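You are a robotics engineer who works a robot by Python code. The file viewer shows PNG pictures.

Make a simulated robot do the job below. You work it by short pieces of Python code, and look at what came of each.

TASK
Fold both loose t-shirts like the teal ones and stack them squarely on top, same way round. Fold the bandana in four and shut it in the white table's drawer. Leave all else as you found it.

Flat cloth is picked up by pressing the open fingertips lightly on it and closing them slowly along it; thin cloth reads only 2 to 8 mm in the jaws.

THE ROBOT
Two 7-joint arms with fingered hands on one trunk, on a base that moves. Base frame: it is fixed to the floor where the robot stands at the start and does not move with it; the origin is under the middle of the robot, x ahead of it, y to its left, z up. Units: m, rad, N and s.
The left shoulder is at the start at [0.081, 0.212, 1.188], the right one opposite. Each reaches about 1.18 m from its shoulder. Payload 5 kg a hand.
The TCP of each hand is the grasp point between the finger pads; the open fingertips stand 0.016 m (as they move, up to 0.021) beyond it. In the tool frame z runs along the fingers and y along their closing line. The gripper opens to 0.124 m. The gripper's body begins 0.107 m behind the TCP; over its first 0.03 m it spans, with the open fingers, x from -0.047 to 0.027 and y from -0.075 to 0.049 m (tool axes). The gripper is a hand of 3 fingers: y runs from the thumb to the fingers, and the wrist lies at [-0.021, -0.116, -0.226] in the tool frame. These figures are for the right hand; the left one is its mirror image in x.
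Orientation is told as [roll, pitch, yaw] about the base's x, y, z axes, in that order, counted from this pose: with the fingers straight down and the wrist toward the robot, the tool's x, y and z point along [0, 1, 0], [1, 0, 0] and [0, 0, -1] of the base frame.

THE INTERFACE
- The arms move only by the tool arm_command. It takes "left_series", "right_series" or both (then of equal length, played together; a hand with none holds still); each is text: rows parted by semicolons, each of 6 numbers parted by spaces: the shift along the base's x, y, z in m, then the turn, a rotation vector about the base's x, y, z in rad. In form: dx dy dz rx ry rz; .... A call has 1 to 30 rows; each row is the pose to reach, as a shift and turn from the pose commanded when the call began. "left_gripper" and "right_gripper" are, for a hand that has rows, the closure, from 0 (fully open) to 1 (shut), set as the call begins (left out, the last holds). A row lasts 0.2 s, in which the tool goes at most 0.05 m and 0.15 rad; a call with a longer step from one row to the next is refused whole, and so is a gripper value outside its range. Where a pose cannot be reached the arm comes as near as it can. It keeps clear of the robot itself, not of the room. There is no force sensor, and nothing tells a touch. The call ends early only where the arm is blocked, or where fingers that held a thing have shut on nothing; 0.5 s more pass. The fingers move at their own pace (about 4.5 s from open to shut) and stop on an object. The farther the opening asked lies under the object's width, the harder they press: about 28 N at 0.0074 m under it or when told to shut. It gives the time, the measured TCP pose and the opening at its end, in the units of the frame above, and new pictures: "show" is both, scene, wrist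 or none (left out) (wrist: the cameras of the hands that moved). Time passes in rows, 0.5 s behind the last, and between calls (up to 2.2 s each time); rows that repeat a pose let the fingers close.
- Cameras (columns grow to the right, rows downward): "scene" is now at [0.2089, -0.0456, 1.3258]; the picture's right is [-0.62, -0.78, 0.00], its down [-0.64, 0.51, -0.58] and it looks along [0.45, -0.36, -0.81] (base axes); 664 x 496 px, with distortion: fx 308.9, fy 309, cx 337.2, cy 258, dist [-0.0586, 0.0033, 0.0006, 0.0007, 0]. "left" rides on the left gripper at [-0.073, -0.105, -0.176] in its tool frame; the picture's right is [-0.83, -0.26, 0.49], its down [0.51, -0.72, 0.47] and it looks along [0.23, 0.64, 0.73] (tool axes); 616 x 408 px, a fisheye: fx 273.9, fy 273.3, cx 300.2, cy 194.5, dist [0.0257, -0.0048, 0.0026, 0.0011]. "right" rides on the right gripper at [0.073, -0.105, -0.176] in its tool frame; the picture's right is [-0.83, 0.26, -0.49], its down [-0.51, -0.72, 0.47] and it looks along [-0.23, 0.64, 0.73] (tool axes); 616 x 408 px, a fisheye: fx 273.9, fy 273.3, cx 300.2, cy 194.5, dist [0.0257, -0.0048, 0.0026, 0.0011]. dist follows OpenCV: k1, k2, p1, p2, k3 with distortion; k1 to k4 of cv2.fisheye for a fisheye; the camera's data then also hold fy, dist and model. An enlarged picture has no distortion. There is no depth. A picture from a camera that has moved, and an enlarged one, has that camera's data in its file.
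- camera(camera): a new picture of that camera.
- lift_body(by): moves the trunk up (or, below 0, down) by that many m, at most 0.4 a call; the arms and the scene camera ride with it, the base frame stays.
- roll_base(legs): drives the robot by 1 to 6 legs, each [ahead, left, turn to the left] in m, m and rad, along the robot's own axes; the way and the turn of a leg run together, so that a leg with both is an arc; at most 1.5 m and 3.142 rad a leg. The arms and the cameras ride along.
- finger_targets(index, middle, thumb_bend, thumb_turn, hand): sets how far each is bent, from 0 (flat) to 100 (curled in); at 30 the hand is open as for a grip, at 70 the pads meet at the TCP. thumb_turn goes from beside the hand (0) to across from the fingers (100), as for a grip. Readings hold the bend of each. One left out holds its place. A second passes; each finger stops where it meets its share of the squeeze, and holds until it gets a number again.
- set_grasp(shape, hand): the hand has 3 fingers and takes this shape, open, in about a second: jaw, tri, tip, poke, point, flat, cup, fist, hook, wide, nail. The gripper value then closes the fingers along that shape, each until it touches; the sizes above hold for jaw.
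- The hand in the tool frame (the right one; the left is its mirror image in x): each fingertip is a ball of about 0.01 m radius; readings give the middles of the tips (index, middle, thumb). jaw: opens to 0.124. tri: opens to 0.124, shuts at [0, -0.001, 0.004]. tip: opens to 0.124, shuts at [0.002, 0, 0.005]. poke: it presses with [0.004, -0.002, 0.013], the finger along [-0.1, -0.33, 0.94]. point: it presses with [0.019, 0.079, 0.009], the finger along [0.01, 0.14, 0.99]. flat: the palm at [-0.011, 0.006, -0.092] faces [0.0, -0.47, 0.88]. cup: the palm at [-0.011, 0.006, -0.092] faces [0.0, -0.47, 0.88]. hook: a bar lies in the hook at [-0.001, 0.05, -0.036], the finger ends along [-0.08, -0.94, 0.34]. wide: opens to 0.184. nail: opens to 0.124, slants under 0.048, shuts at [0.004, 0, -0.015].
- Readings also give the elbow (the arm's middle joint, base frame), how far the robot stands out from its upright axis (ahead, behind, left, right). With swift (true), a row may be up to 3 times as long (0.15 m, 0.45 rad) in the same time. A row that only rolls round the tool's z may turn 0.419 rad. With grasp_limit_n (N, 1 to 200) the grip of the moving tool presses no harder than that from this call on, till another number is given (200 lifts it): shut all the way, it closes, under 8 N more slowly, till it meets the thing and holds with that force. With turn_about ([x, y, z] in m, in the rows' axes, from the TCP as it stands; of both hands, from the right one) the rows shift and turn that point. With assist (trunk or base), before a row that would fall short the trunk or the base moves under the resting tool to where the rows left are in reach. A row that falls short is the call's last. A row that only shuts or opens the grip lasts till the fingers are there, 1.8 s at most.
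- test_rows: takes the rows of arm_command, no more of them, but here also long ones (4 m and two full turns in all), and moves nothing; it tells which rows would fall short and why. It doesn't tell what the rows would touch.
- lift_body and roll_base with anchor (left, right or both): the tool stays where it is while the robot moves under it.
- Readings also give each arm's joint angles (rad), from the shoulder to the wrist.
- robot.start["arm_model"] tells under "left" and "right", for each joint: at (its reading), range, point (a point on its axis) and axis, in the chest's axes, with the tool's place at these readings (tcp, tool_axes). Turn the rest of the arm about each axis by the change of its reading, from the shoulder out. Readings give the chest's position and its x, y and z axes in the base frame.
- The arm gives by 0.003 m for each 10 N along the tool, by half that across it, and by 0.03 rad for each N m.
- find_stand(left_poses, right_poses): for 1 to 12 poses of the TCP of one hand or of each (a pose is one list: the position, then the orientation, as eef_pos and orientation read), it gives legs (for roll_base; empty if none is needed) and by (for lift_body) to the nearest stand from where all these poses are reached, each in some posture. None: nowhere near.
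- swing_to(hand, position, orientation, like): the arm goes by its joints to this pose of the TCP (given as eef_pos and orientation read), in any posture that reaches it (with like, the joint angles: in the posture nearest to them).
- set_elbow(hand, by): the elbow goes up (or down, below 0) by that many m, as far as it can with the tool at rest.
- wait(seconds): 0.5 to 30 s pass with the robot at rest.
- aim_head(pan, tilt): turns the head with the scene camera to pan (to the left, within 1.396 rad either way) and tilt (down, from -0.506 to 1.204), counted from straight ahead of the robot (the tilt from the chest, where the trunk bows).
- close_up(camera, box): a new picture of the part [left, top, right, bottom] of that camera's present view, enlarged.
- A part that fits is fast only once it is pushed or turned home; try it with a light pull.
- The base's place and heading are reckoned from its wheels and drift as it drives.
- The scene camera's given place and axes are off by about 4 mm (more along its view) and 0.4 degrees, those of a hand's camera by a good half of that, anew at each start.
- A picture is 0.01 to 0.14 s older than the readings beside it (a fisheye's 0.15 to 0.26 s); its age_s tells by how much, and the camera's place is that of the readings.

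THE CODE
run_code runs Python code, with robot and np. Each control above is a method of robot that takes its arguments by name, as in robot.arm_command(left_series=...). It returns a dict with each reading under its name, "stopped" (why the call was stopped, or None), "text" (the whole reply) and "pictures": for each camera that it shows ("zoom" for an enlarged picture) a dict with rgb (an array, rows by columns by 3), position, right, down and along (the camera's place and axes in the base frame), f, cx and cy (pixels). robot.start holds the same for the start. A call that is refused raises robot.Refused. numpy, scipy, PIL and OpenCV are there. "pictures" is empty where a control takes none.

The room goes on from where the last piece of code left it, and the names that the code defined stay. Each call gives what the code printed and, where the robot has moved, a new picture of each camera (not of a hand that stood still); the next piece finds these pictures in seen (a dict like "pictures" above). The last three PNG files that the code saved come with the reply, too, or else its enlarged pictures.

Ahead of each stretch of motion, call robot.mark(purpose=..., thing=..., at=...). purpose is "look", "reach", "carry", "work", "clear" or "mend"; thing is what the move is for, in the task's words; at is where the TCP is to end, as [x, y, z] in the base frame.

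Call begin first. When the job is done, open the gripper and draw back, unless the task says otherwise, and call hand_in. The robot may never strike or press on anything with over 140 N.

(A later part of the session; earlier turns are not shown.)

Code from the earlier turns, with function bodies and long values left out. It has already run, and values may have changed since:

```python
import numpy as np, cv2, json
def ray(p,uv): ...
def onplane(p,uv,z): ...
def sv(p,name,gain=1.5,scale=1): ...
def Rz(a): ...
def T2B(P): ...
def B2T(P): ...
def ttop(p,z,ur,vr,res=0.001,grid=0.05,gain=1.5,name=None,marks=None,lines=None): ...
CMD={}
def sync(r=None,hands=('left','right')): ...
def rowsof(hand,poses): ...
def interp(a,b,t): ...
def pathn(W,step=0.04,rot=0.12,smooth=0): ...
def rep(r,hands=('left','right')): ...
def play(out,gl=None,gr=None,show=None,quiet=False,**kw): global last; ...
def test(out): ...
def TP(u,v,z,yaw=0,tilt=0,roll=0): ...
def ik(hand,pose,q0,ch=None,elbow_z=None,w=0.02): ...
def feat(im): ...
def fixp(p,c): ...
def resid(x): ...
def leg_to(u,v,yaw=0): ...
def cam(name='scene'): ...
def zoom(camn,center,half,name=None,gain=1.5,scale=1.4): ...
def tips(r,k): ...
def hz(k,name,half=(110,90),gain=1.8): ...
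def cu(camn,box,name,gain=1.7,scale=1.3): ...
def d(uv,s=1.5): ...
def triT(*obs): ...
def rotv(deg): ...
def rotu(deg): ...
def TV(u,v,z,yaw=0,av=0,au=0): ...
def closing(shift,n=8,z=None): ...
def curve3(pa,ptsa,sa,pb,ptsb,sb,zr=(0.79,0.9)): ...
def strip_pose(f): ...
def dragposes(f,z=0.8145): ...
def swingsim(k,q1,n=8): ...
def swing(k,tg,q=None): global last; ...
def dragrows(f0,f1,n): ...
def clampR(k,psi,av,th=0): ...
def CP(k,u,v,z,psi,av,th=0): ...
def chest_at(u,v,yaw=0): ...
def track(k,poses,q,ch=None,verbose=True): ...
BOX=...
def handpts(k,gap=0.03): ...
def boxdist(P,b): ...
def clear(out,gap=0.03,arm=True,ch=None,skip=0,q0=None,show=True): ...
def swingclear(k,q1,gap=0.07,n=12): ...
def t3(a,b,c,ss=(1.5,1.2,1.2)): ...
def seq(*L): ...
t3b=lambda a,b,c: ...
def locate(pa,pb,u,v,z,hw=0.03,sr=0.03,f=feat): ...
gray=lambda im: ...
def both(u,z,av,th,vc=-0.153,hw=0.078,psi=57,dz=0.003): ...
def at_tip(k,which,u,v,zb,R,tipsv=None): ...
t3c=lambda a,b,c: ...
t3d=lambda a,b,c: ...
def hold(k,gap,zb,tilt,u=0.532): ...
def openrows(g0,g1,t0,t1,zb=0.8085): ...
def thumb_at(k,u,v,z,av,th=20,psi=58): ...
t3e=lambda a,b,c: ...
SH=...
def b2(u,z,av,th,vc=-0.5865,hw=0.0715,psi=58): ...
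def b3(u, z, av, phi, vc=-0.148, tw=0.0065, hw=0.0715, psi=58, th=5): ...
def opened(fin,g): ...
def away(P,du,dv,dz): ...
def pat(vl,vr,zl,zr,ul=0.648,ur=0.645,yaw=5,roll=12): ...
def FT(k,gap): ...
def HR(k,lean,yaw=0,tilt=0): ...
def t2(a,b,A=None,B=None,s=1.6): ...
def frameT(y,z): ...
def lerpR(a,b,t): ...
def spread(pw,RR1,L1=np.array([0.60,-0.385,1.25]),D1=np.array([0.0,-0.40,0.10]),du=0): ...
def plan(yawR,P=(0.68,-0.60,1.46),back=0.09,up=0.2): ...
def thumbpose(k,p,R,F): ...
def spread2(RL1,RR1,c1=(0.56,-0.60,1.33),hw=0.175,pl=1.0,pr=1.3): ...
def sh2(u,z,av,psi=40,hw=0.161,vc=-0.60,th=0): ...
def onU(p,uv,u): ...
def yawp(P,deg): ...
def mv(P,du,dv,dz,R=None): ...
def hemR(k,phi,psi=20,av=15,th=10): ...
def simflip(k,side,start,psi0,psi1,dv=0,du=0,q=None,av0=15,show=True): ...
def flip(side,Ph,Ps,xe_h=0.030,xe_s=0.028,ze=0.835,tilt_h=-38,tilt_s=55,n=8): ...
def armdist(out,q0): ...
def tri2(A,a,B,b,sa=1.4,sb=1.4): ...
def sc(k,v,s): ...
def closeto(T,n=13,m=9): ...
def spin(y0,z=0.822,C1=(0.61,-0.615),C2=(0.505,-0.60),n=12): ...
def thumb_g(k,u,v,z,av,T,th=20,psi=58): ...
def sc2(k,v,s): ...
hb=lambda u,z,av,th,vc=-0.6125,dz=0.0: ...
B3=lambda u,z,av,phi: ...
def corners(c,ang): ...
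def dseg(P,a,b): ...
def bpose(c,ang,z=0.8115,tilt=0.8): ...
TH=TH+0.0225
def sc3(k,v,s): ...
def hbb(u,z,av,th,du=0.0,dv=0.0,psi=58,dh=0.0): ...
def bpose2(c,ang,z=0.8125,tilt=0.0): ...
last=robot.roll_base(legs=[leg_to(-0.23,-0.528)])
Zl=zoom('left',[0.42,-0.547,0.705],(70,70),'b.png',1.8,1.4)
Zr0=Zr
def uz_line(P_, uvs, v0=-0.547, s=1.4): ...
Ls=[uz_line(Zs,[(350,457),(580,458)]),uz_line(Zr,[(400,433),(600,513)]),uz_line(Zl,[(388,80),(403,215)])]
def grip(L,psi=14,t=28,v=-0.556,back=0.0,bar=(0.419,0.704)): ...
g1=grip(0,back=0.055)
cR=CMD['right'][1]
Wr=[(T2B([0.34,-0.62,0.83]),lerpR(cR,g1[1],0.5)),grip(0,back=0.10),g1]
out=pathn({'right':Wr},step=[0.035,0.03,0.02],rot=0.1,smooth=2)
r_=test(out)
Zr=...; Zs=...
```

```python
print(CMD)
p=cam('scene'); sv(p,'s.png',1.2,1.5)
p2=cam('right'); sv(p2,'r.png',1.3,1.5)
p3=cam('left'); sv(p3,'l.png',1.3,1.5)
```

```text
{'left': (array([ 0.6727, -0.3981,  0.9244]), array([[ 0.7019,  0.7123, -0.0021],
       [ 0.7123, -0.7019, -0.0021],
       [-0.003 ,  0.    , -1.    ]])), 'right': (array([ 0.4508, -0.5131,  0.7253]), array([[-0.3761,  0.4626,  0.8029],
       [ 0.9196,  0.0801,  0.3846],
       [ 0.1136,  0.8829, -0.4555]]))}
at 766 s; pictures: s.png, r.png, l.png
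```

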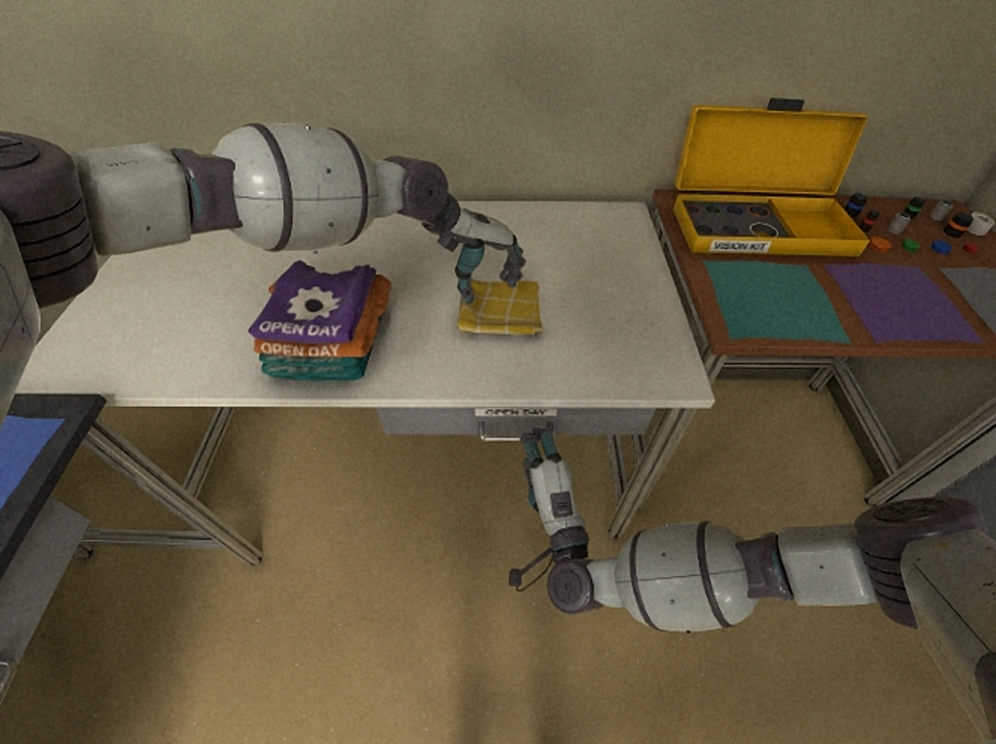

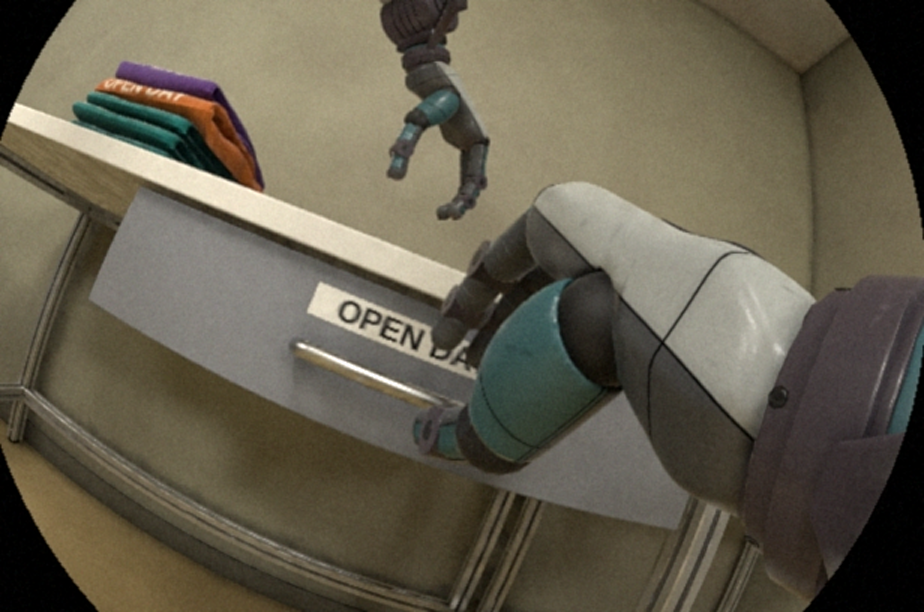

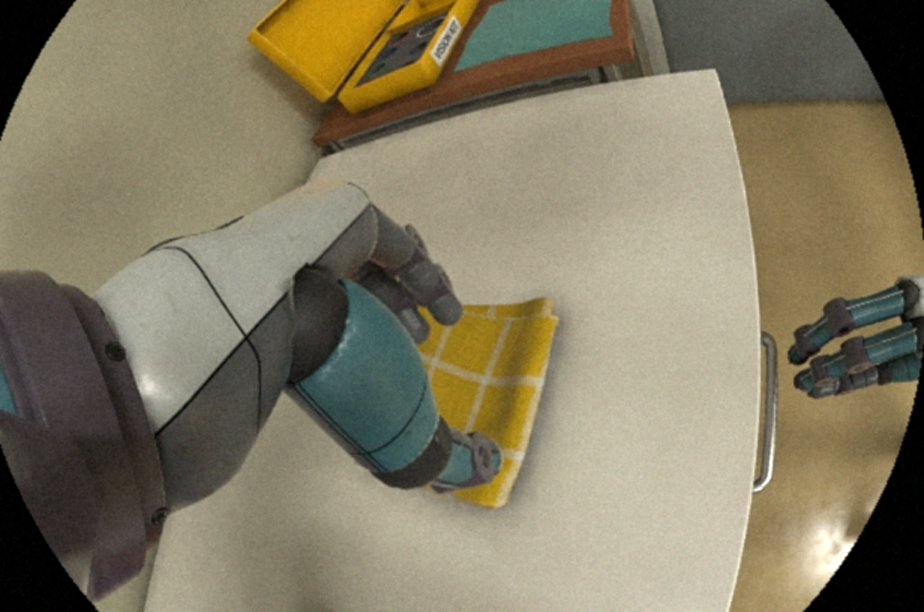

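```python
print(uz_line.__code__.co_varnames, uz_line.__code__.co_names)
try:
    print('A',uz_line(Zr0,[(400,433),(600,513)]))
    print('B',uz_line(Zr,[(300,345),(480,413)]))
except Exception as e: print(e)
try:
    print(tri2(Zr0,(398,212),Zr,(306,208)))
    print(tri2(Zr0,(391,272),Zr,(282,264)))
except Exception as e: print(e)
Zl=zoom('left',[0.42,-0.55,0.704],60,'zl.png')
Zs=zoom('scene',[0.42,-0.55,0.704],55,'zs.png')
Zr2=zoom('right',[0.42,-0.53,0.704],100,'zr.png')
```

```text
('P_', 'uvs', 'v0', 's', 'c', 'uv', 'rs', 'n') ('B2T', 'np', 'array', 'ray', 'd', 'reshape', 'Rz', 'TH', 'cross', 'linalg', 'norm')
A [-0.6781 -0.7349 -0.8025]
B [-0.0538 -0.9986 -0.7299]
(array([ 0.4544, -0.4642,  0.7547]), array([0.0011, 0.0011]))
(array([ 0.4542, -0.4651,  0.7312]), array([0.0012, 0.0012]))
at 766 s; pictures: zl.png, zs.png, zr.png
```

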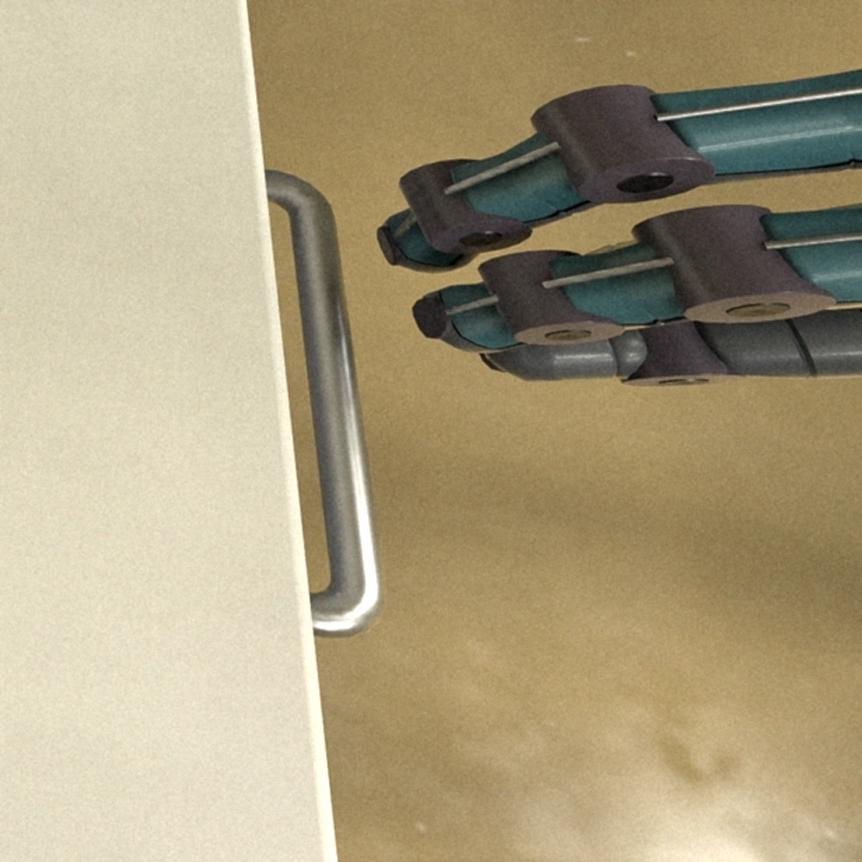

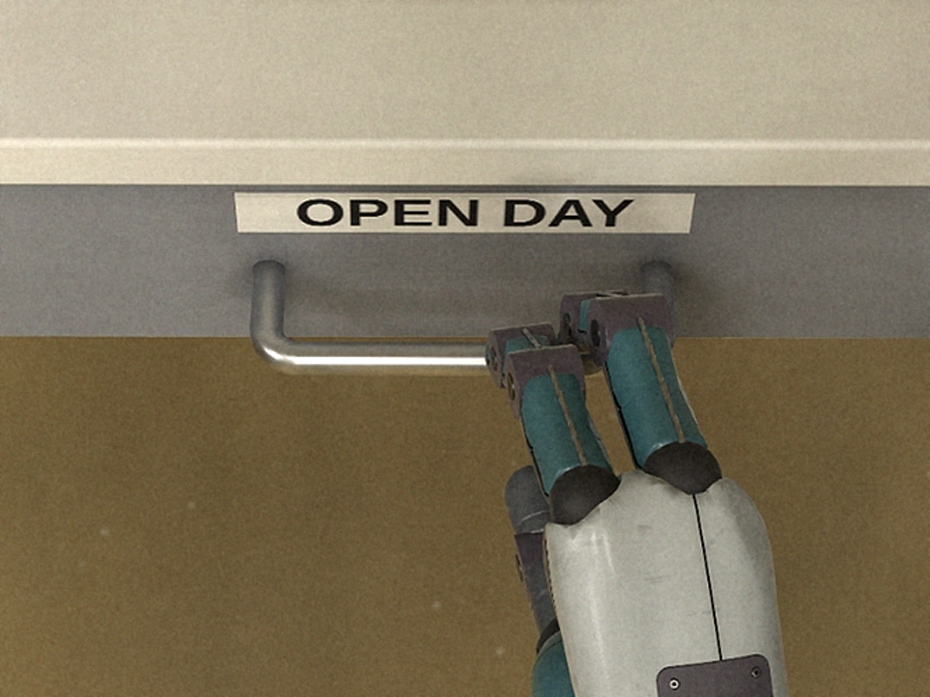

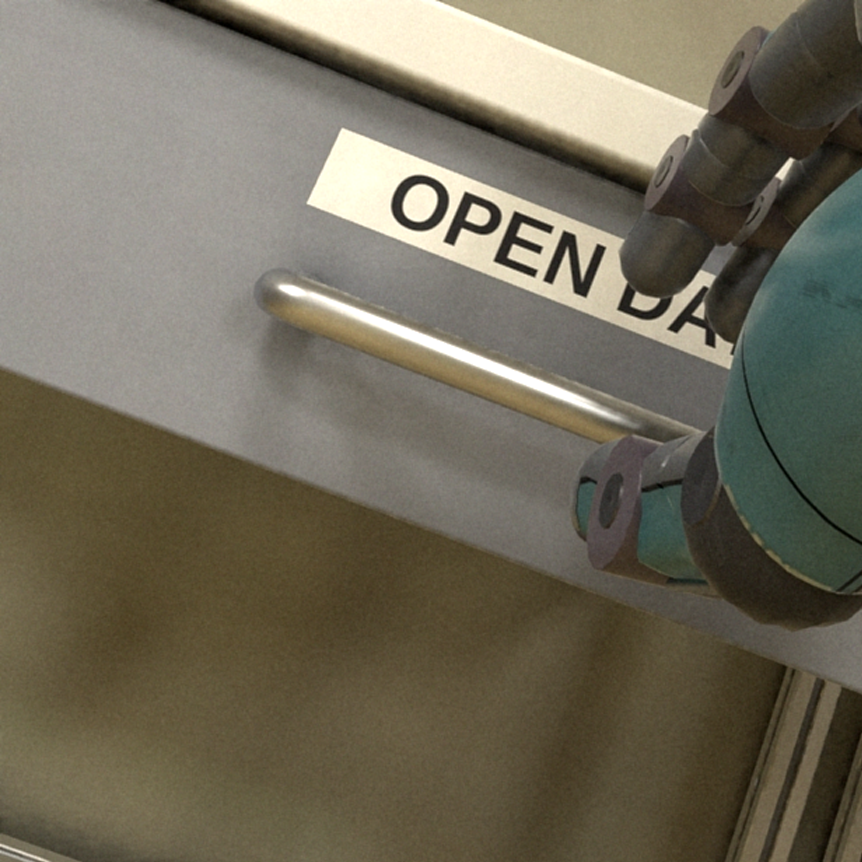

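```python
Ls=[uz_line(Zr0,[(400,433),(600,513)]),uz_line(Zr2,[(320,311),(600,414)]),uz_line(Zl,[(316,240),(355,570)]),uz_line(Zs,[(320,358),(470,358)])]
for l in Ls: print(l)
import itertools
for i,j in itertools.combinations(range(4),2):
    A=np.array([Ls[i][:2],Ls[j][:2]]); b=np.array([Ls[i][2],Ls[j][2]])
    if abs(np.linalg.det(A))>0.3: print(i,j,np.linalg.solve(A,b))
for bar in [(0.419,0.704),(0.418,0.708)]:
    G=grip(0,bar=bar); print(B2T(G[0]), G[1])
    for g in (0.034,0.012):
        print(g,[B2T(G[0]+G[1]@np.array(t)) for t in FT('right',g)] if not isinstance(FT('right',g),dict) else FT('right',g))
print(last.keys())
```

```text
[-0.6781 -0.7349 -0.8025]
[-0.0537 -0.9986 -0.7299]
[ 0.9814 -0.1921  0.275 ]
[-0.8501 -0.5266 -0.7249]
0 1 [0.4153 0.7086]
0 2 [0.4184 0.7058]
1 2 [0.4189 0.7084]
1 3 [0.4137 0.7087]
2 3 [0.4177 0.7022]
[ 0.4261 -0.556   0.7002] [[-0.3761  0.4626  0.8029]
 [ 0.9196  0.0801  0.3846]
 [ 0.1136  0.8829 -0.4555]]
0.034 [array([ 0.4413, -0.547 ,  0.7227]), array([ 0.4464, -0.5703,  0.72  ]), array([ 0.4163, -0.555 ,  0.6737])]
0.012 [array([ 0.4361, -0.547 ,  0.713 ]), array([ 0.4413, -0.5703,  0.7103]), array([ 0.4215, -0.555 ,  0.6834])]
[ 0.4251 -0.556   0.7042] [[-0.3761  0.4626  0.8029]
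 [ 0.9196  0.0801  0.3846]
 [ 0.1136  0.8829 -0.4555]]
0.034 [array([ 0.4403, -0.547 ,  0.7267]), array([ 0.4454, -0.5703,  0.724 ]), array([ 0.4153, -0.555 ,  0.6777])]
0.012 [array([ 0.4351, -0.547 ,  0.717 ]), array([ 0.4403, -0.5703,  0.7143]), array([ 0.4205, -0.555 ,  0.6874])]
dict_keys(['stopped', 'text', 'clock', 'left_eef_pos', 'left_orientation', 'left_finger_gap', 'left_shape', 'left_bend', 'left_fingertips', 'left_joint angles', 'left_elbow', 'right_eef_pos', 'right_orientation', 'right_finger_gap', 'right_shape', 'right_bend', 'right_fingertips', 'right_joint angles', 'right_elbow', "right joints allow a turn about the tool's z of", 'trunk travel left (down, up)', 'robot x, y, heading', 'stands out', 'chest position', 'chest axes', 'head pan, tilt', 'pictures'])
at 766 s; pictures: none, as the robot has not moved
```

```python
BAR=(0.4175,0.7065)
G=grip(0,back=0.001,bar=BAR)
Gm=grip(0,back=0.028,bar=BAR)
W=[{'right':Gm},{'right':G}]
try:
    out=pathn(W,step=0.016)
    print(type(out), out.keys() if isinstance(out,dict) else len(out))
except Exception as e:
    print('err',e)
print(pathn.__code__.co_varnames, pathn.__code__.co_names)
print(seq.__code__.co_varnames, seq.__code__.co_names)
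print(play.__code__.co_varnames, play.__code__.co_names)
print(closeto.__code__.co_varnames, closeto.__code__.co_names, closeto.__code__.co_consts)
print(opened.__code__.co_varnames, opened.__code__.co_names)
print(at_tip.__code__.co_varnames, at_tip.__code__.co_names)
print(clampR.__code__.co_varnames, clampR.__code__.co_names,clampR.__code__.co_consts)
```

```text
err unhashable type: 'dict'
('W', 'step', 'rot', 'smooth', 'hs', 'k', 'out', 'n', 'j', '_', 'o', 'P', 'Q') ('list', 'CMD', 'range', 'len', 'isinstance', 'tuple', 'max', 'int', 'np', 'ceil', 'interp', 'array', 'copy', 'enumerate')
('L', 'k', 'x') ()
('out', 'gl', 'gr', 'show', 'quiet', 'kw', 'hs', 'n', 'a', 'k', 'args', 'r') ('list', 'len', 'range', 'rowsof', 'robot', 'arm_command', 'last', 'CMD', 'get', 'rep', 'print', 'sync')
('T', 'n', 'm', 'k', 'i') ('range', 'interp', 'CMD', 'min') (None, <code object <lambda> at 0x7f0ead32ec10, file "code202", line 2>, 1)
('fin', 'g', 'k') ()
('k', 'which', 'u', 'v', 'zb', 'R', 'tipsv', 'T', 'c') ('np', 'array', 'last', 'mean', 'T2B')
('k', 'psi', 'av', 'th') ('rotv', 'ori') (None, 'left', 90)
at 766 s; pictures: none, as the robot has not moved
```

```python
out=pathn({'right':[Gm,G]},step=0.016)
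print({k:len(v) for k,v in out.items()})
for P in out['right']: print(B2T(P[0]))
print(test(out))
```

```text
{'right': 4}
[ 0.3898 -0.566   0.7204]
[ 0.4006 -0.5628  0.7155]
[ 0.4121 -0.5595  0.7093]
[ 0.4237 -0.5562  0.7032]
4 rows: every row is in reach
right fingertips at the last pose, as now bent (base frame): [[0.505, -0.48, 0.726], [0.514, -0.503, 0.724], [0.482, -0.493, 0.677]]
{'stopped': None, 'text': 'every row is in reach\nright fingertips at the last pose, as now bent (base frame): [[0.505, -0.48, 0.726], [0.514, -0.503, 0.724], [0.482, -0.493, 0.677]]', 'every row is in reach': '', 'right fingertips at the last pose, as now bent (base frame)': [[0.505, -0.48, 0.726], [0.514, -0.503, 0.724], [0.482, -0.493, 0.677]], 'pictures': {}}
at 766 s; pictures: scene
```

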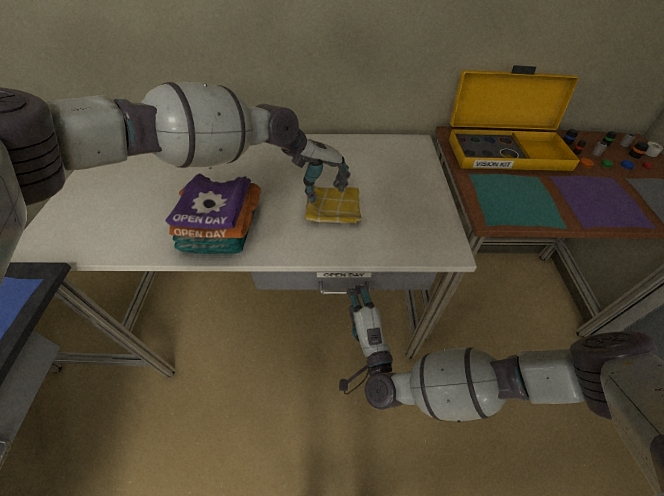

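```python
robot.mark(purpose='reach',thing="the white table's drawer handle",at=[float(x) for x in G[0]])
play(out,gr=1-0.028/0.124)
play({'right':[G]},gr=1.0,grasp_limit_n=200)
print(last['right_finger_gap'], last['right_bend'], tips(last,'right'))
Zl=zoom('left',[0.42,-0.55,0.704],60,'zl.png')
Zr2=zoom('right',[0.42,-0.55,0.704],100,'zr.png')
```

```text
right T [ 0.4232 -0.5558  0.7041] err [-0.0005  0.0004  0.0009] rot 0.004 gap 0.0288 bend [61.0, 61.0, 61.0, 100.0] q [1.026, 0.511, -1.892, 1.44, 1.922, 1.386, -0.695] elbow [ 0.09 -0.94  1.  ]
right T [ 0.4251 -0.5557  0.7013] err [ 0.0013  0.0008 -0.0019] rot 0.004 gap 0.0032 bend [70.0, 72.0, 69.0, 100.0] q [1.026, 0.508, -1.892, 1.431, 1.923, 1.384, -0.691] elbow [ 0.09 -0.94  1.  ]
0.0032 [70.0, 72.0, 69.0, 100.0] [[ 0.4312 -0.5464  0.709 ]
 [ 0.4322 -0.5696  0.7028]
 [ 0.4228 -0.5541  0.6937]]
at 769 s; pictures: scene, right, zl.png, zr.png
```

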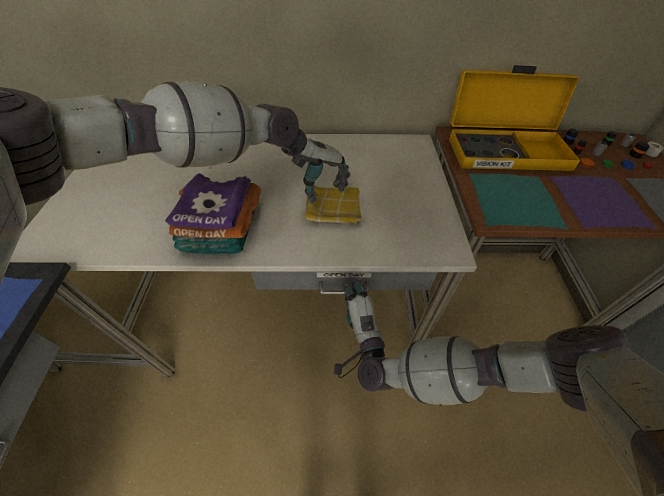

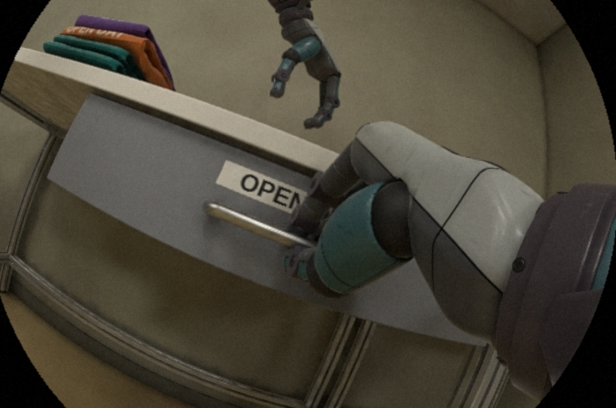

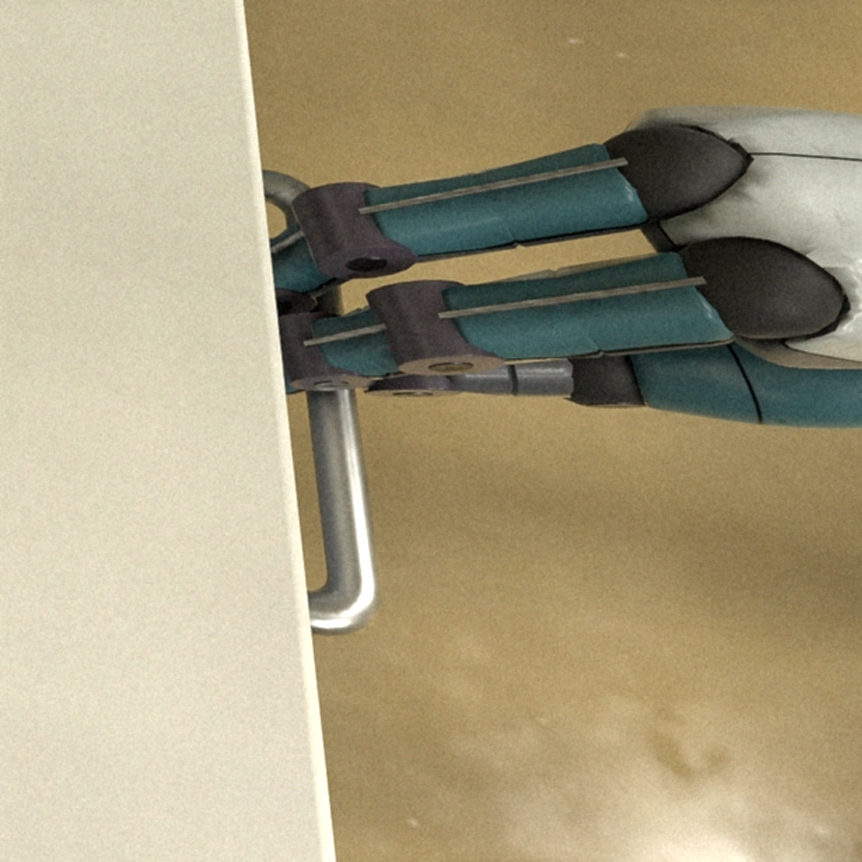

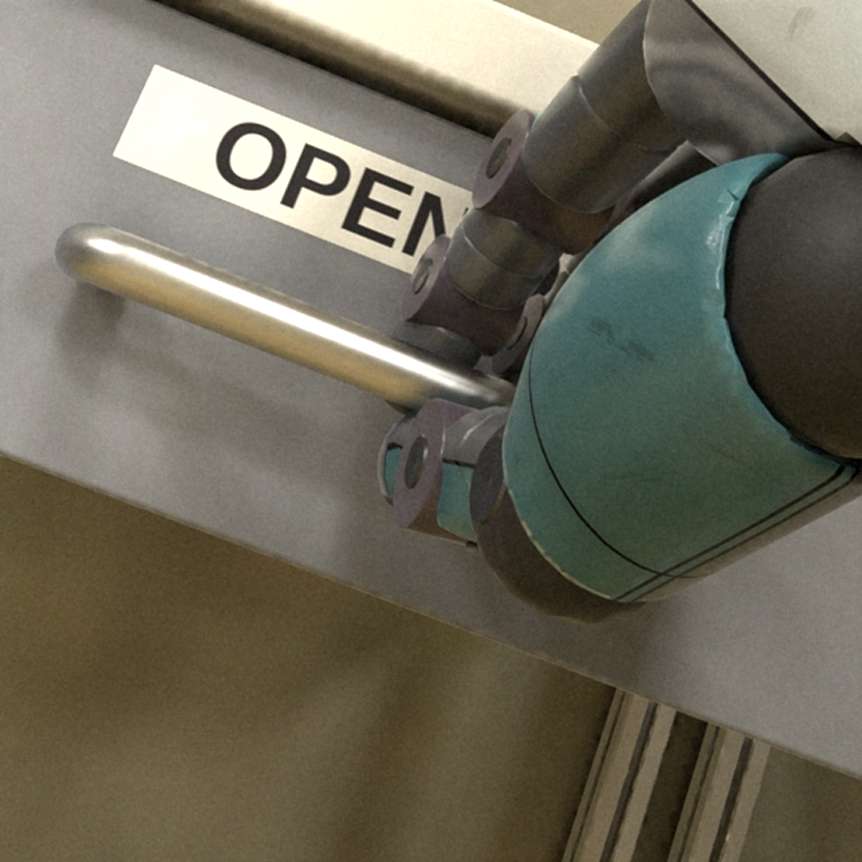

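```python
G0=(G[0].copy(),G[1].copy())
def pulled(L,dz=-0.001): return mv(G0,-L,0,dz)
robot.mark(purpose='work',thing="the white table's drawer",at=[float(x) for x in pulled(0.26)[0]])
out={'right':[pulled(L) for L in (0.004,0.010,0.018,0.028,0.04)]}
play(out)
print(last['stopped'])
Zs=zoom('scene',[0.42,-0.55,0.704],120,'zs.png')
```

```text
right T [ 0.3895 -0.5559  0.7008] err [ 0.0057  0.0013 -0.0014] rot 0.005 gap 0.0022 bend [70.0, 71.0, 70.0, 100.0] q [0.995, 0.529, -1.902, 1.491, 1.902, 1.429, -0.726] elbow [ 0.08 -0.95  1.  ]
None
at 771 s; pictures: scene, right, zs.png
```

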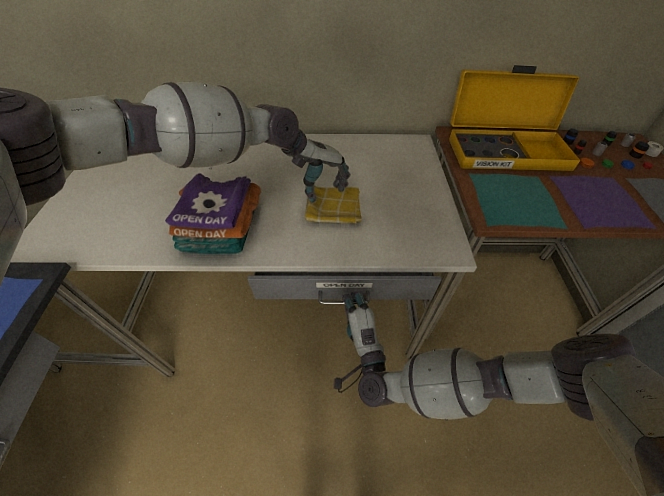

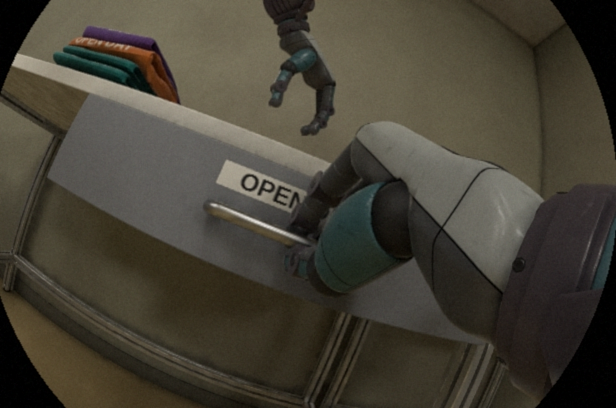

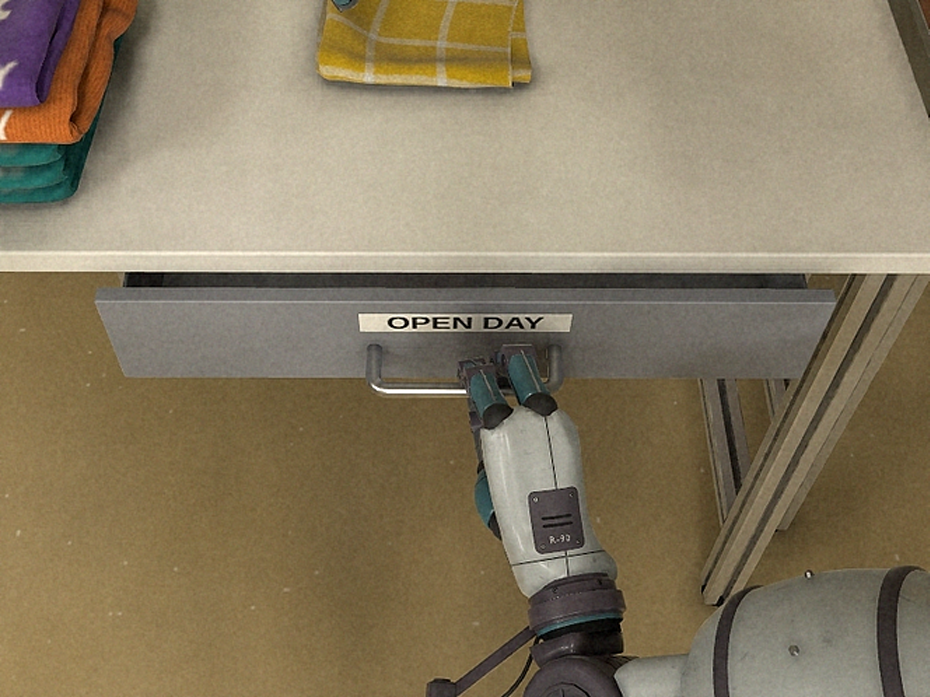

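```python
Lst=[0.052,0.068,0.088,0.108,0.128,0.148,0.168,0.186,0.202,0.214,0.222]
out={'right':[pulled(L) for L in Lst]}
r=test(out)
if 'every row' in r['text']:
    play(out)
    print(last['stopped'])
Zs=zoom('scene',[0.35,-0.55,0.72],150,'zs.png')
```

```text
11 rows: every row is in reach
right fingertips at the last pose, as now bent (base frame): [[0.279, -0.519, 0.711], [0.284, -0.543, 0.705], [0.271, -0.529, 0.696]]
right T [ 0.2084 -0.5565  0.7007] err [ 0.0066  0.0009 -0.0015] rot 0.006 gap 0.0024 bend [69.0, 71.0, 70.0, 100.0] q [0.836, 0.59, -1.997, 1.7, 1.756, 1.648, -0.873] elbow [ 0.01 -0.98  0.97]
None
at 773 s; pictures: scene, right, zs.png
```

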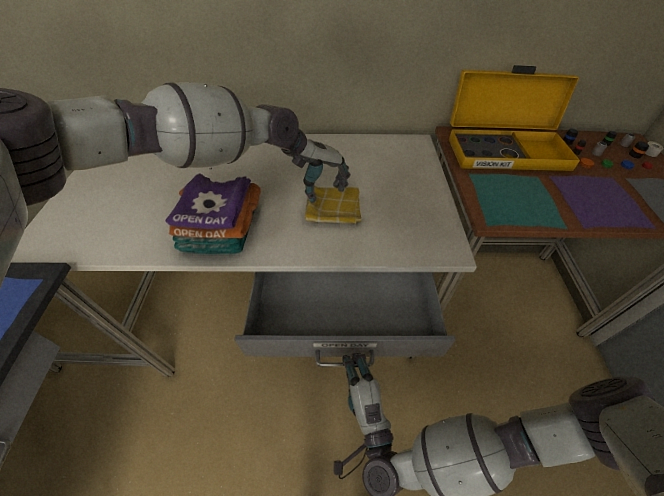

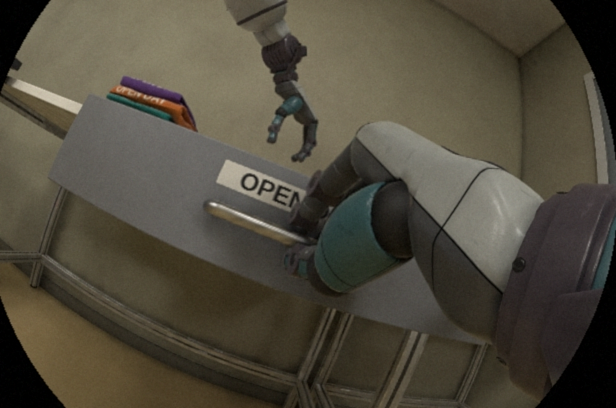

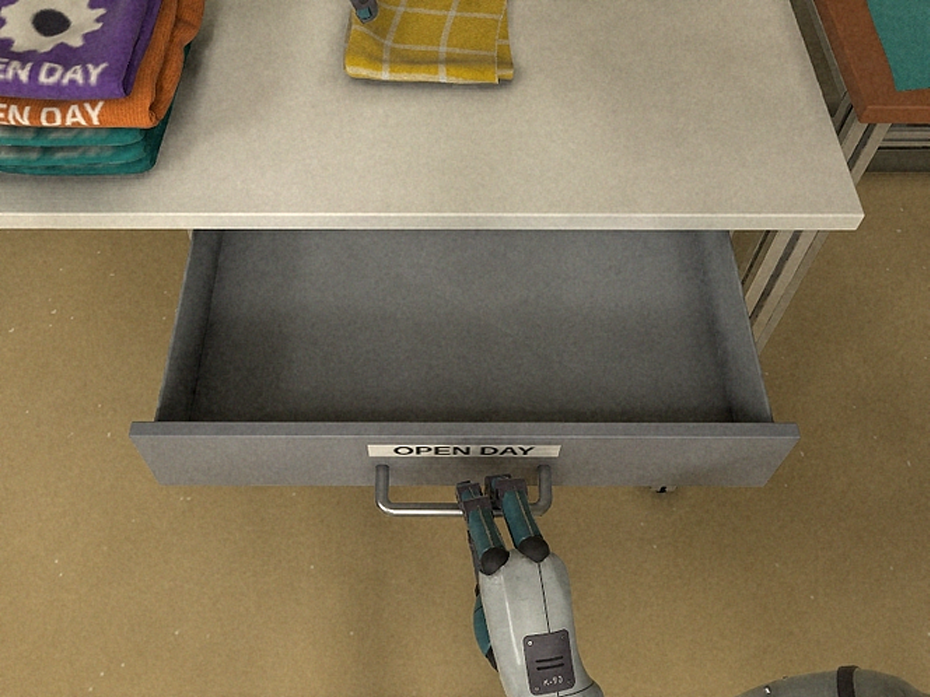

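```python
def pull_to(Ls):
    play({'right':[pulled(L) for L in Ls]},quiet=True)
    T=B2T(np.array(last['right_eef_pos'])); e=T-B2T(CMD['right'][0])
    print(Ls[-1],T,e,last['right_finger_gap'],last['stopped'])
    return e[0]
e=pull_to([0.231,0.240,0.249])
if e<0.0095 and not last['stopped']:
    e=pull_to([0.258,0.267,0.276])
    if e<0.0095 and not last['stopped']:
        e=pull_to([0.285,0.294,0.302])
Zs=zoom('scene',[0.33,-0.55,0.72],160,'zs.png')
```

```text
0.249 [ 0.1807 -0.5565  0.7011] [ 0.006  -0.0003 -0.0011] 0.0024 None
0.276 [ 0.1539 -0.5567  0.7008] [ 0.0062 -0.0005 -0.0014] 0.0024 None
0.302 [ 0.1279 -0.5567  0.7011] [ 0.0061 -0.0005 -0.0011] 0.0024 None
at 777 s; pictures: scene, right, zs.png
```

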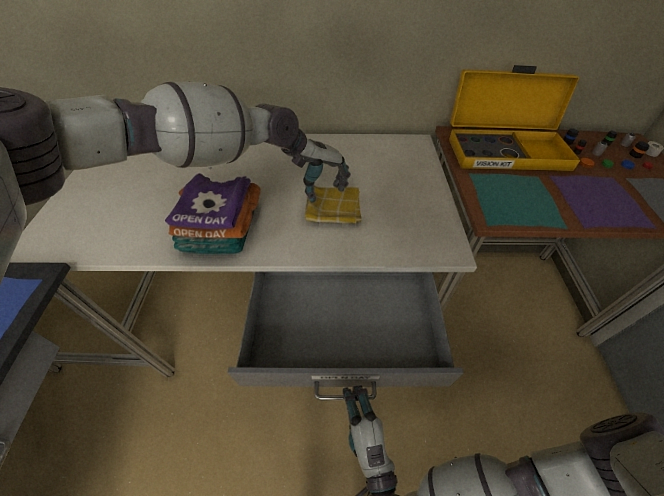

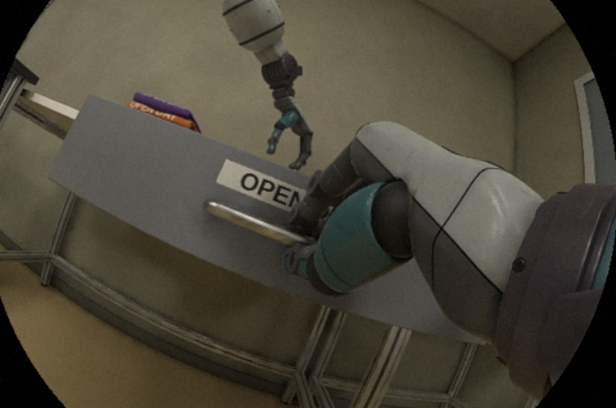

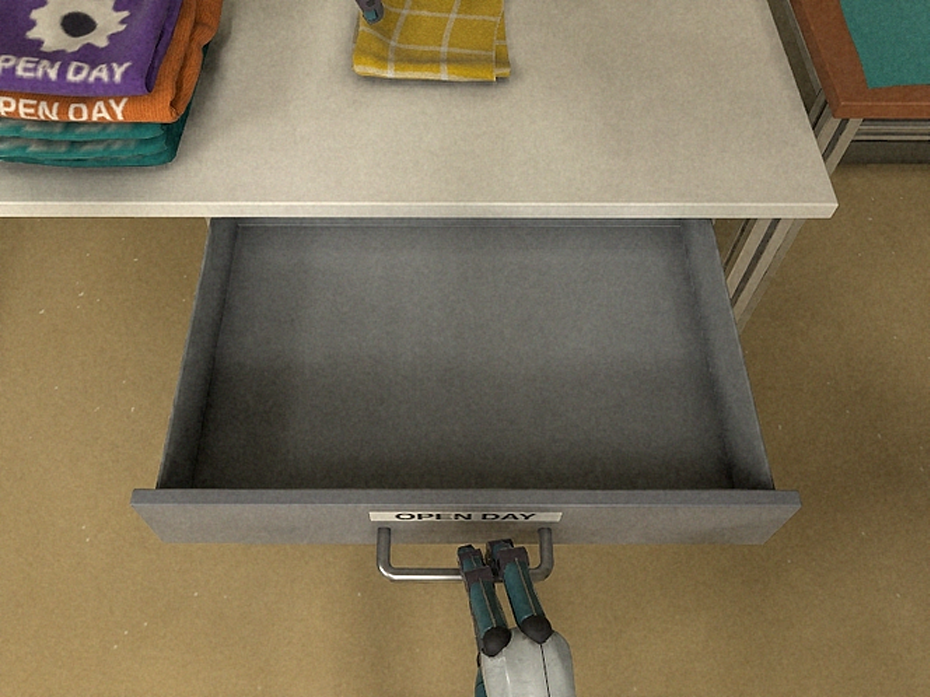

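```python
Zl=zoom('left',[0.33,-0.55,0.70],150,'zl.png',gain=1.8)
Zs=zoom('scene',[0.33,-0.55,0.72],125,'zs.png',gain=1.8)
p=cam('scene')
ttop(p,0.81,(0.40,0.90),(-0.75,-0.30),res=0.0006,name='t.png')
```

```text
at 777 s; pictures: zl.png, zs.png, t.png
```

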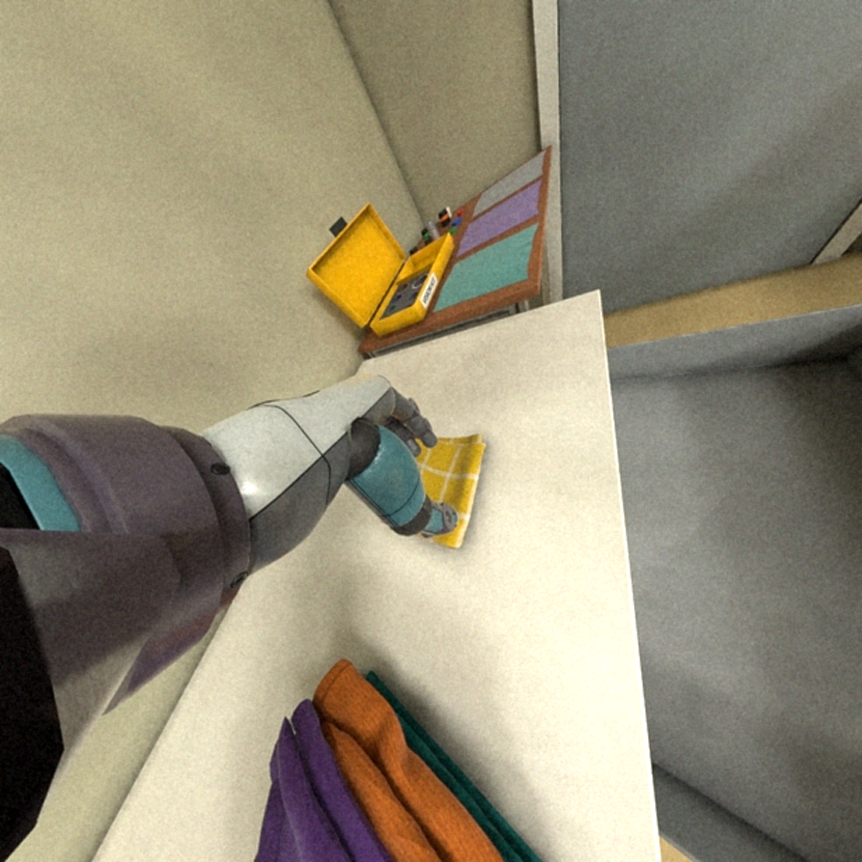

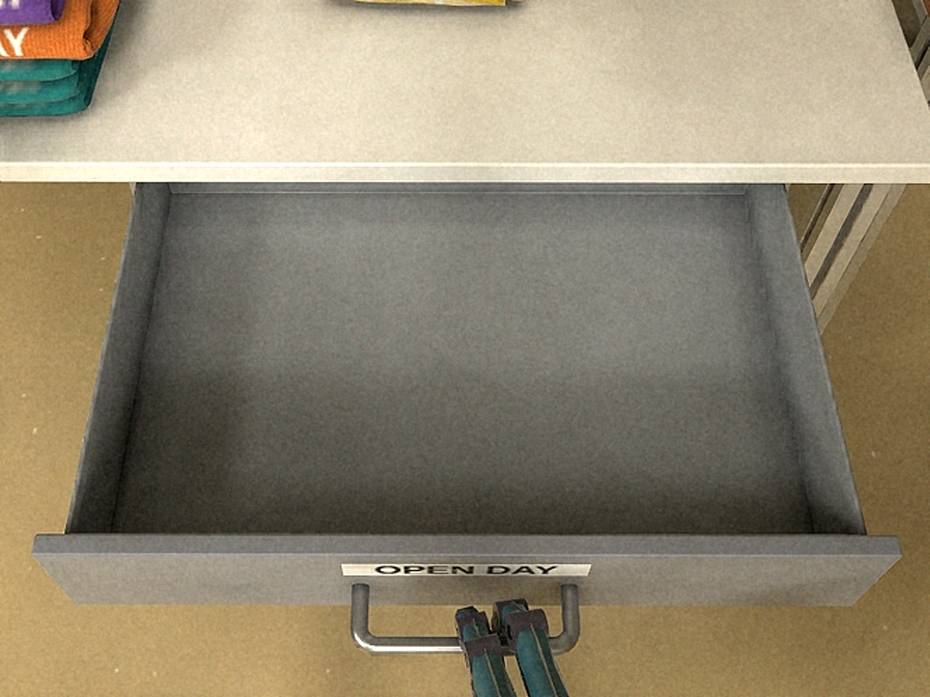

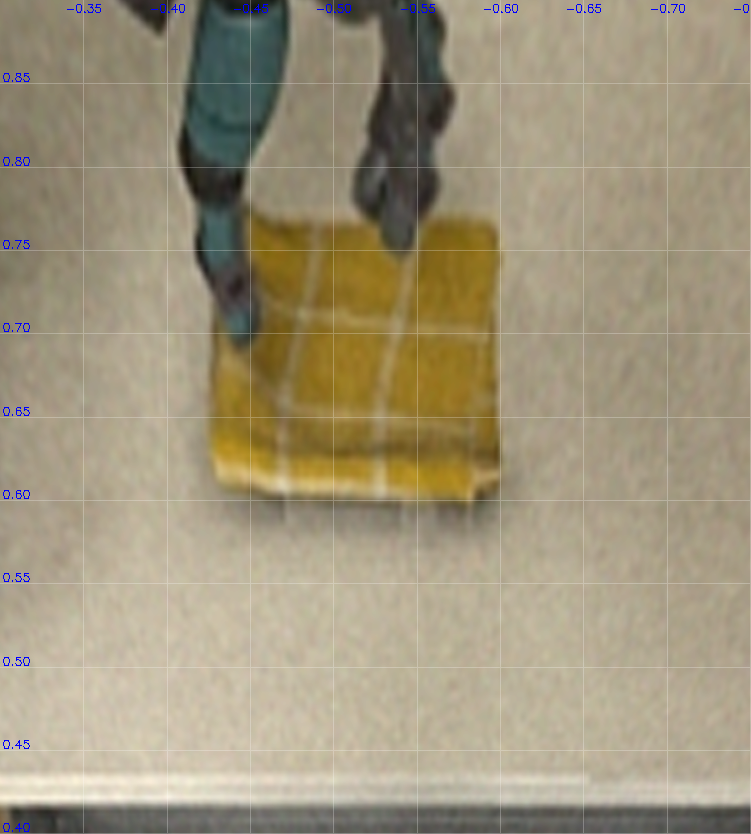

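```python
def vz_line(P_,uvs,s=1.4):
    c=B2T(np.array(P_['position']))
    rs=[Rz(-TH)@ray(P_,np.array(d(uv,s)).reshape(2)) if False else None for uv in uvs]
    return c
def onT(P_,uv,z,s=1.4):
    return onplane(P_,d(uv,s),z)
print(onT(Zs,(140,185),0.76))
for nm,pts,zs in [('ltop',[(140,185),(68,532)],(0.75,0.76,0.77)),('rtop',[(785,185),(863,533)],(0.75,0.76,0.77)),('lfl',[(168,195),(112,530)],(0.66,0.67,0.68)),('rfl',[(750,195),(812,530)],(0.66,0.67,0.68)),('front',[(37,535),(895,537),(33,553),(901,554)],(0.775,))]:
    for z in zs: print(nm,z,[np.round(onT(Zs,q,z),4) for q in pts])
print('left cam')
for nm,pts,zs in [('rtop',[(610,348),(860,305)],(0.75,0.76,0.77)),('rfl',[(612,380),(840,364)],(0.66,0.67,0.68)),('ltop',[(660,828),(715,861)],(0.75,0.76,0.77)),('lfl',[(653,764),(815,861)],(0.66,0.67,0.68))]:
    for z in zs: print(nm,z,[np.round(onT(Zl,q,z),4) for q in pts])
```

```text
[[ 0.472  -0.2295  0.76  ]]
ltop 0.75 [array([[ 0.4785, -0.2251,  0.75  ]]), array([[ 0.2059, -0.2711,  0.75  ]])]
ltop 0.76 [array([[ 0.472 , -0.2295,  0.76  ]]), array([[ 0.2032, -0.2749,  0.76  ]])]
ltop 0.77 [array([[ 0.4656, -0.2339,  0.77  ]]), array([[ 0.2005, -0.2787,  0.77  ]])]
rtop 0.75 [array([[ 0.5678, -0.7347,  0.75  ]]), array([[ 0.2947, -0.7802,  0.75  ]])]
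rtop 0.76 [array([[ 0.5602, -0.7322,  0.76  ]]), array([[ 0.2907, -0.7771,  0.76  ]])]
rtop 0.77 [array([[ 0.5525, -0.7297,  0.77  ]]), array([[ 0.2868, -0.774 ,  0.77  ]])]
lfl 0.66 [array([[ 0.5302, -0.2136,  0.66  ]]), array([[ 0.2373, -0.2681,  0.66  ]])]
lfl 0.67 [array([[ 0.5238, -0.2177,  0.67  ]]), array([[ 0.2345, -0.2715,  0.67  ]])]
lfl 0.68 [array([[ 0.5175, -0.2217,  0.68  ]]), array([[ 0.2317, -0.2749,  0.68  ]])]
rfl 0.66 [array([[ 0.6201, -0.7264,  0.66  ]]), array([[ 0.3258, -0.7719,  0.66  ]])]
rfl 0.67 [array([[ 0.6126, -0.7242,  0.67  ]]), array([[ 0.3219, -0.7692,  0.67  ]])]
rfl 0.68 [array([[ 0.6052, -0.7221,  0.68  ]]), array([[ 0.318 , -0.7665,  0.68  ]])]
front 0.775 [array([[ 0.194 , -0.2621,  0.775 ]]), array([[ 0.2858, -0.792 ,  0.775 ]]), array([[ 0.183, -0.264,  0.775]]), array([[ 0.2757, -0.7949,  0.775 ]])]
left cam
rtop 0.75 [array([[ 0.5453, -0.7405,  0.75  ]]), array([[ 0.3263, -0.7797,  0.75  ]])]
rtop 0.76 [array([[ 0.5453, -0.7301,  0.76  ]]), array([[ 0.3326, -0.7681,  0.76  ]])]
rtop 0.77 [array([[ 0.5454, -0.7196,  0.77  ]]), array([[ 0.3389, -0.7565,  0.77  ]])]
rfl 0.66 [array([[ 0.5314, -0.7433,  0.66  ]]), array([[ 0.2944, -0.7714,  0.66  ]])]
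rfl 0.67 [array([[ 0.5317, -0.7349,  0.67  ]]), array([[ 0.3001, -0.7624,  0.67  ]])]
rfl 0.68 [array([[ 0.5321, -0.7265,  0.68  ]]), array([[ 0.3059, -0.7534,  0.68  ]])]
ltop 0.75 [array([[ 0.4574, -0.2258,  0.75  ]]), array([[ 0.4312, -0.2344,  0.75  ]])]
ltop 0.76 [array([[ 0.4599, -0.23  ,  0.76  ]]), array([[ 0.4345, -0.2384,  0.76  ]])]
ltop 0.77 [array([[ 0.4625, -0.2343,  0.77  ]]), array([[ 0.4378, -0.2425,  0.77  ]])]
lfl 0.66 [array([[ 0.4415, -0.2277,  0.66  ]]), array([[ 0.3518, -0.2476,  0.66  ]])]
lfl 0.67 [array([[ 0.4439, -0.2311,  0.67  ]]), array([[ 0.3562, -0.2505,  0.67  ]])]
lfl 0.68 [array([[ 0.4463, -0.2344,  0.68  ]]), array([[ 0.3607, -0.2534,  0.68  ]])]
at 777 s; pictures: none, as the robot has not moved
```

```python
def onT(P_,uv,z,s=1.4):
    return B2T(onplane(P_,d(uv,s),z)[0])
for nm,pts,zs in [('ltop',[(140,185),(68,532)],(0.76,)),('rtop',[(785,185),(863,533)],(0.76,)),('lfl',[(168,195),(112,530)],(0.66,0.67,0.68)),('rfl',[(750,195),(812,530)],(0.66,0.67,0.68)),('front',[(37,535),(895,537),(33,553),(901,554)],(0.775,))]:
    for z in zs: print(nm,z,[np.round(onT(Zs,q,z),4) for q in pts])
print('left cam')
for nm,pts,zs in [('rtop',[(610,348),(860,305)],(0.75,0.76,0.77)),('rfl',[(612,380),(840,364)],(0.66,0.67,0.68)),('ltop',[(660,828),(715,861)],(0.76,)),('lfl',[(653,764),(815,861)],(0.66,0.67,0.68))]:
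    for z in zs: print(nm,z,[np.round(onT(Zl,q,z),4) for q in pts])
print(BOX)
print(SH)
```

```text
ltop 0.76 [array([ 0.4483, -0.2935,  0.76  ]), array([ 0.1756, -0.2923,  0.76  ])]
rtop 0.76 [array([ 0.4494, -0.8039,  0.76  ]), array([ 0.1762, -0.8022,  0.76  ])]
lfl 0.66 [array([ 0.5083, -0.2878,  0.66  ]), array([ 0.2104, -0.2914,  0.66  ])]
lfl 0.67 [array([ 0.5014, -0.2907,  0.67  ]), array([ 0.2071, -0.2943,  0.67  ])]
lfl 0.68 [array([ 0.4944, -0.2936,  0.68  ]), array([ 0.2037, -0.2972,  0.68  ])]
rfl 0.66 [array([ 0.5094, -0.8084,  0.66  ]), array([ 0.2116, -0.803 ,  0.66  ])]
rfl 0.67 [array([ 0.5024, -0.805 ,  0.67  ]), array([ 0.2083, -0.7997,  0.67  ])]
rfl 0.68 [array([ 0.4954, -0.8016,  0.68  ]), array([ 0.2049, -0.7964,  0.68  ])]
front 0.775 [array([ 0.1687, -0.2782,  0.775 ]), array([ 0.1688, -0.816 ,  0.775 ]), array([ 0.1577, -0.2782,  0.775 ]), array([ 0.1583, -0.8171,  0.775 ])]
left cam
rtop 0.75 [array([ 0.4332, -0.8096,  0.75  ]), array([ 0.2108, -0.8107,  0.75  ])]
rtop 0.76 [array([ 0.4351, -0.7993,  0.76  ]), array([ 0.219 , -0.8004,  0.76  ])]
rtop 0.77 [array([ 0.4369, -0.789 ,  0.77  ]), array([ 0.2272, -0.7901,  0.77  ])]
rfl 0.66 [array([ 0.4191, -0.8099,  0.66  ]), array([ 0.1808, -0.7972,  0.66  ])]
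rfl 0.67 [array([ 0.4209, -0.8017,  0.67  ]), array([ 0.188 , -0.7893,  0.67  ])]
rfl 0.68 [array([ 0.4226, -0.7935,  0.68  ]), array([ 0.1952, -0.7814,  0.68  ])]
ltop 0.76 [array([ 0.4363, -0.292 ,  0.76  ]), array([ 0.4098, -0.2959,  0.76  ])]
lfl 0.66 [array([ 0.4186, -0.2865,  0.66  ]), array([ 0.3267, -0.2908,  0.66  ])]
lfl 0.67 [array([ 0.4204, -0.2903,  0.67  ]), array([ 0.3306, -0.2944,  0.67  ])]
lfl 0.68 [array([ 0.4221, -0.294 ,  0.68  ]), array([ 0.3345, -0.298 ,  0.68  ])]
{'table': ((0.441, 1.14), (-0.92, 0.5), (0.778, 0.8)), 'drawer': ((0.454, 1.0), (-0.82, -0.275), (0.66, 0.778)), 'handle': ((0.411, 0.452), (-0.62, -0.474), (0.696, 0.714)), 'teal': ((0.478, 0.73), (-0.282, -0.04), (0.8, 0.89)), 'brown': ((0.54, 1.25), (-1.9, -0.925), (0.8, 0.838)), 'case': ((0.85, 1.25), (-1.4, -0.96), (0.8, 0.91)), 'wall': ((1.15, 2), (-3, 3), (0, 3)), 'dark': ((-1.0, 0.42), (0.22, 1.0), (0.7, 0.83)), 'lid': ((1.03, 1.25), (-1.4, -0.96), (0.8, 1.15)), 'purple': ((0.485, 0.74), (-0.255, -0.06), (0.8, 0.918))}
{'left': array([[-0.008,  0.01 ,  0.005],
       [ 0.016,  0.01 ,  0.005],
       [ 0.   , -0.011,  0.004]]), 'right': array([[ 0.008,  0.01 ,  0.005],
       [-0.016,  0.01 ,  0.005],
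       [ 0.   , -0.011,  0.004]])}
at 777 s; pictures: none, as the robot has not moved
```

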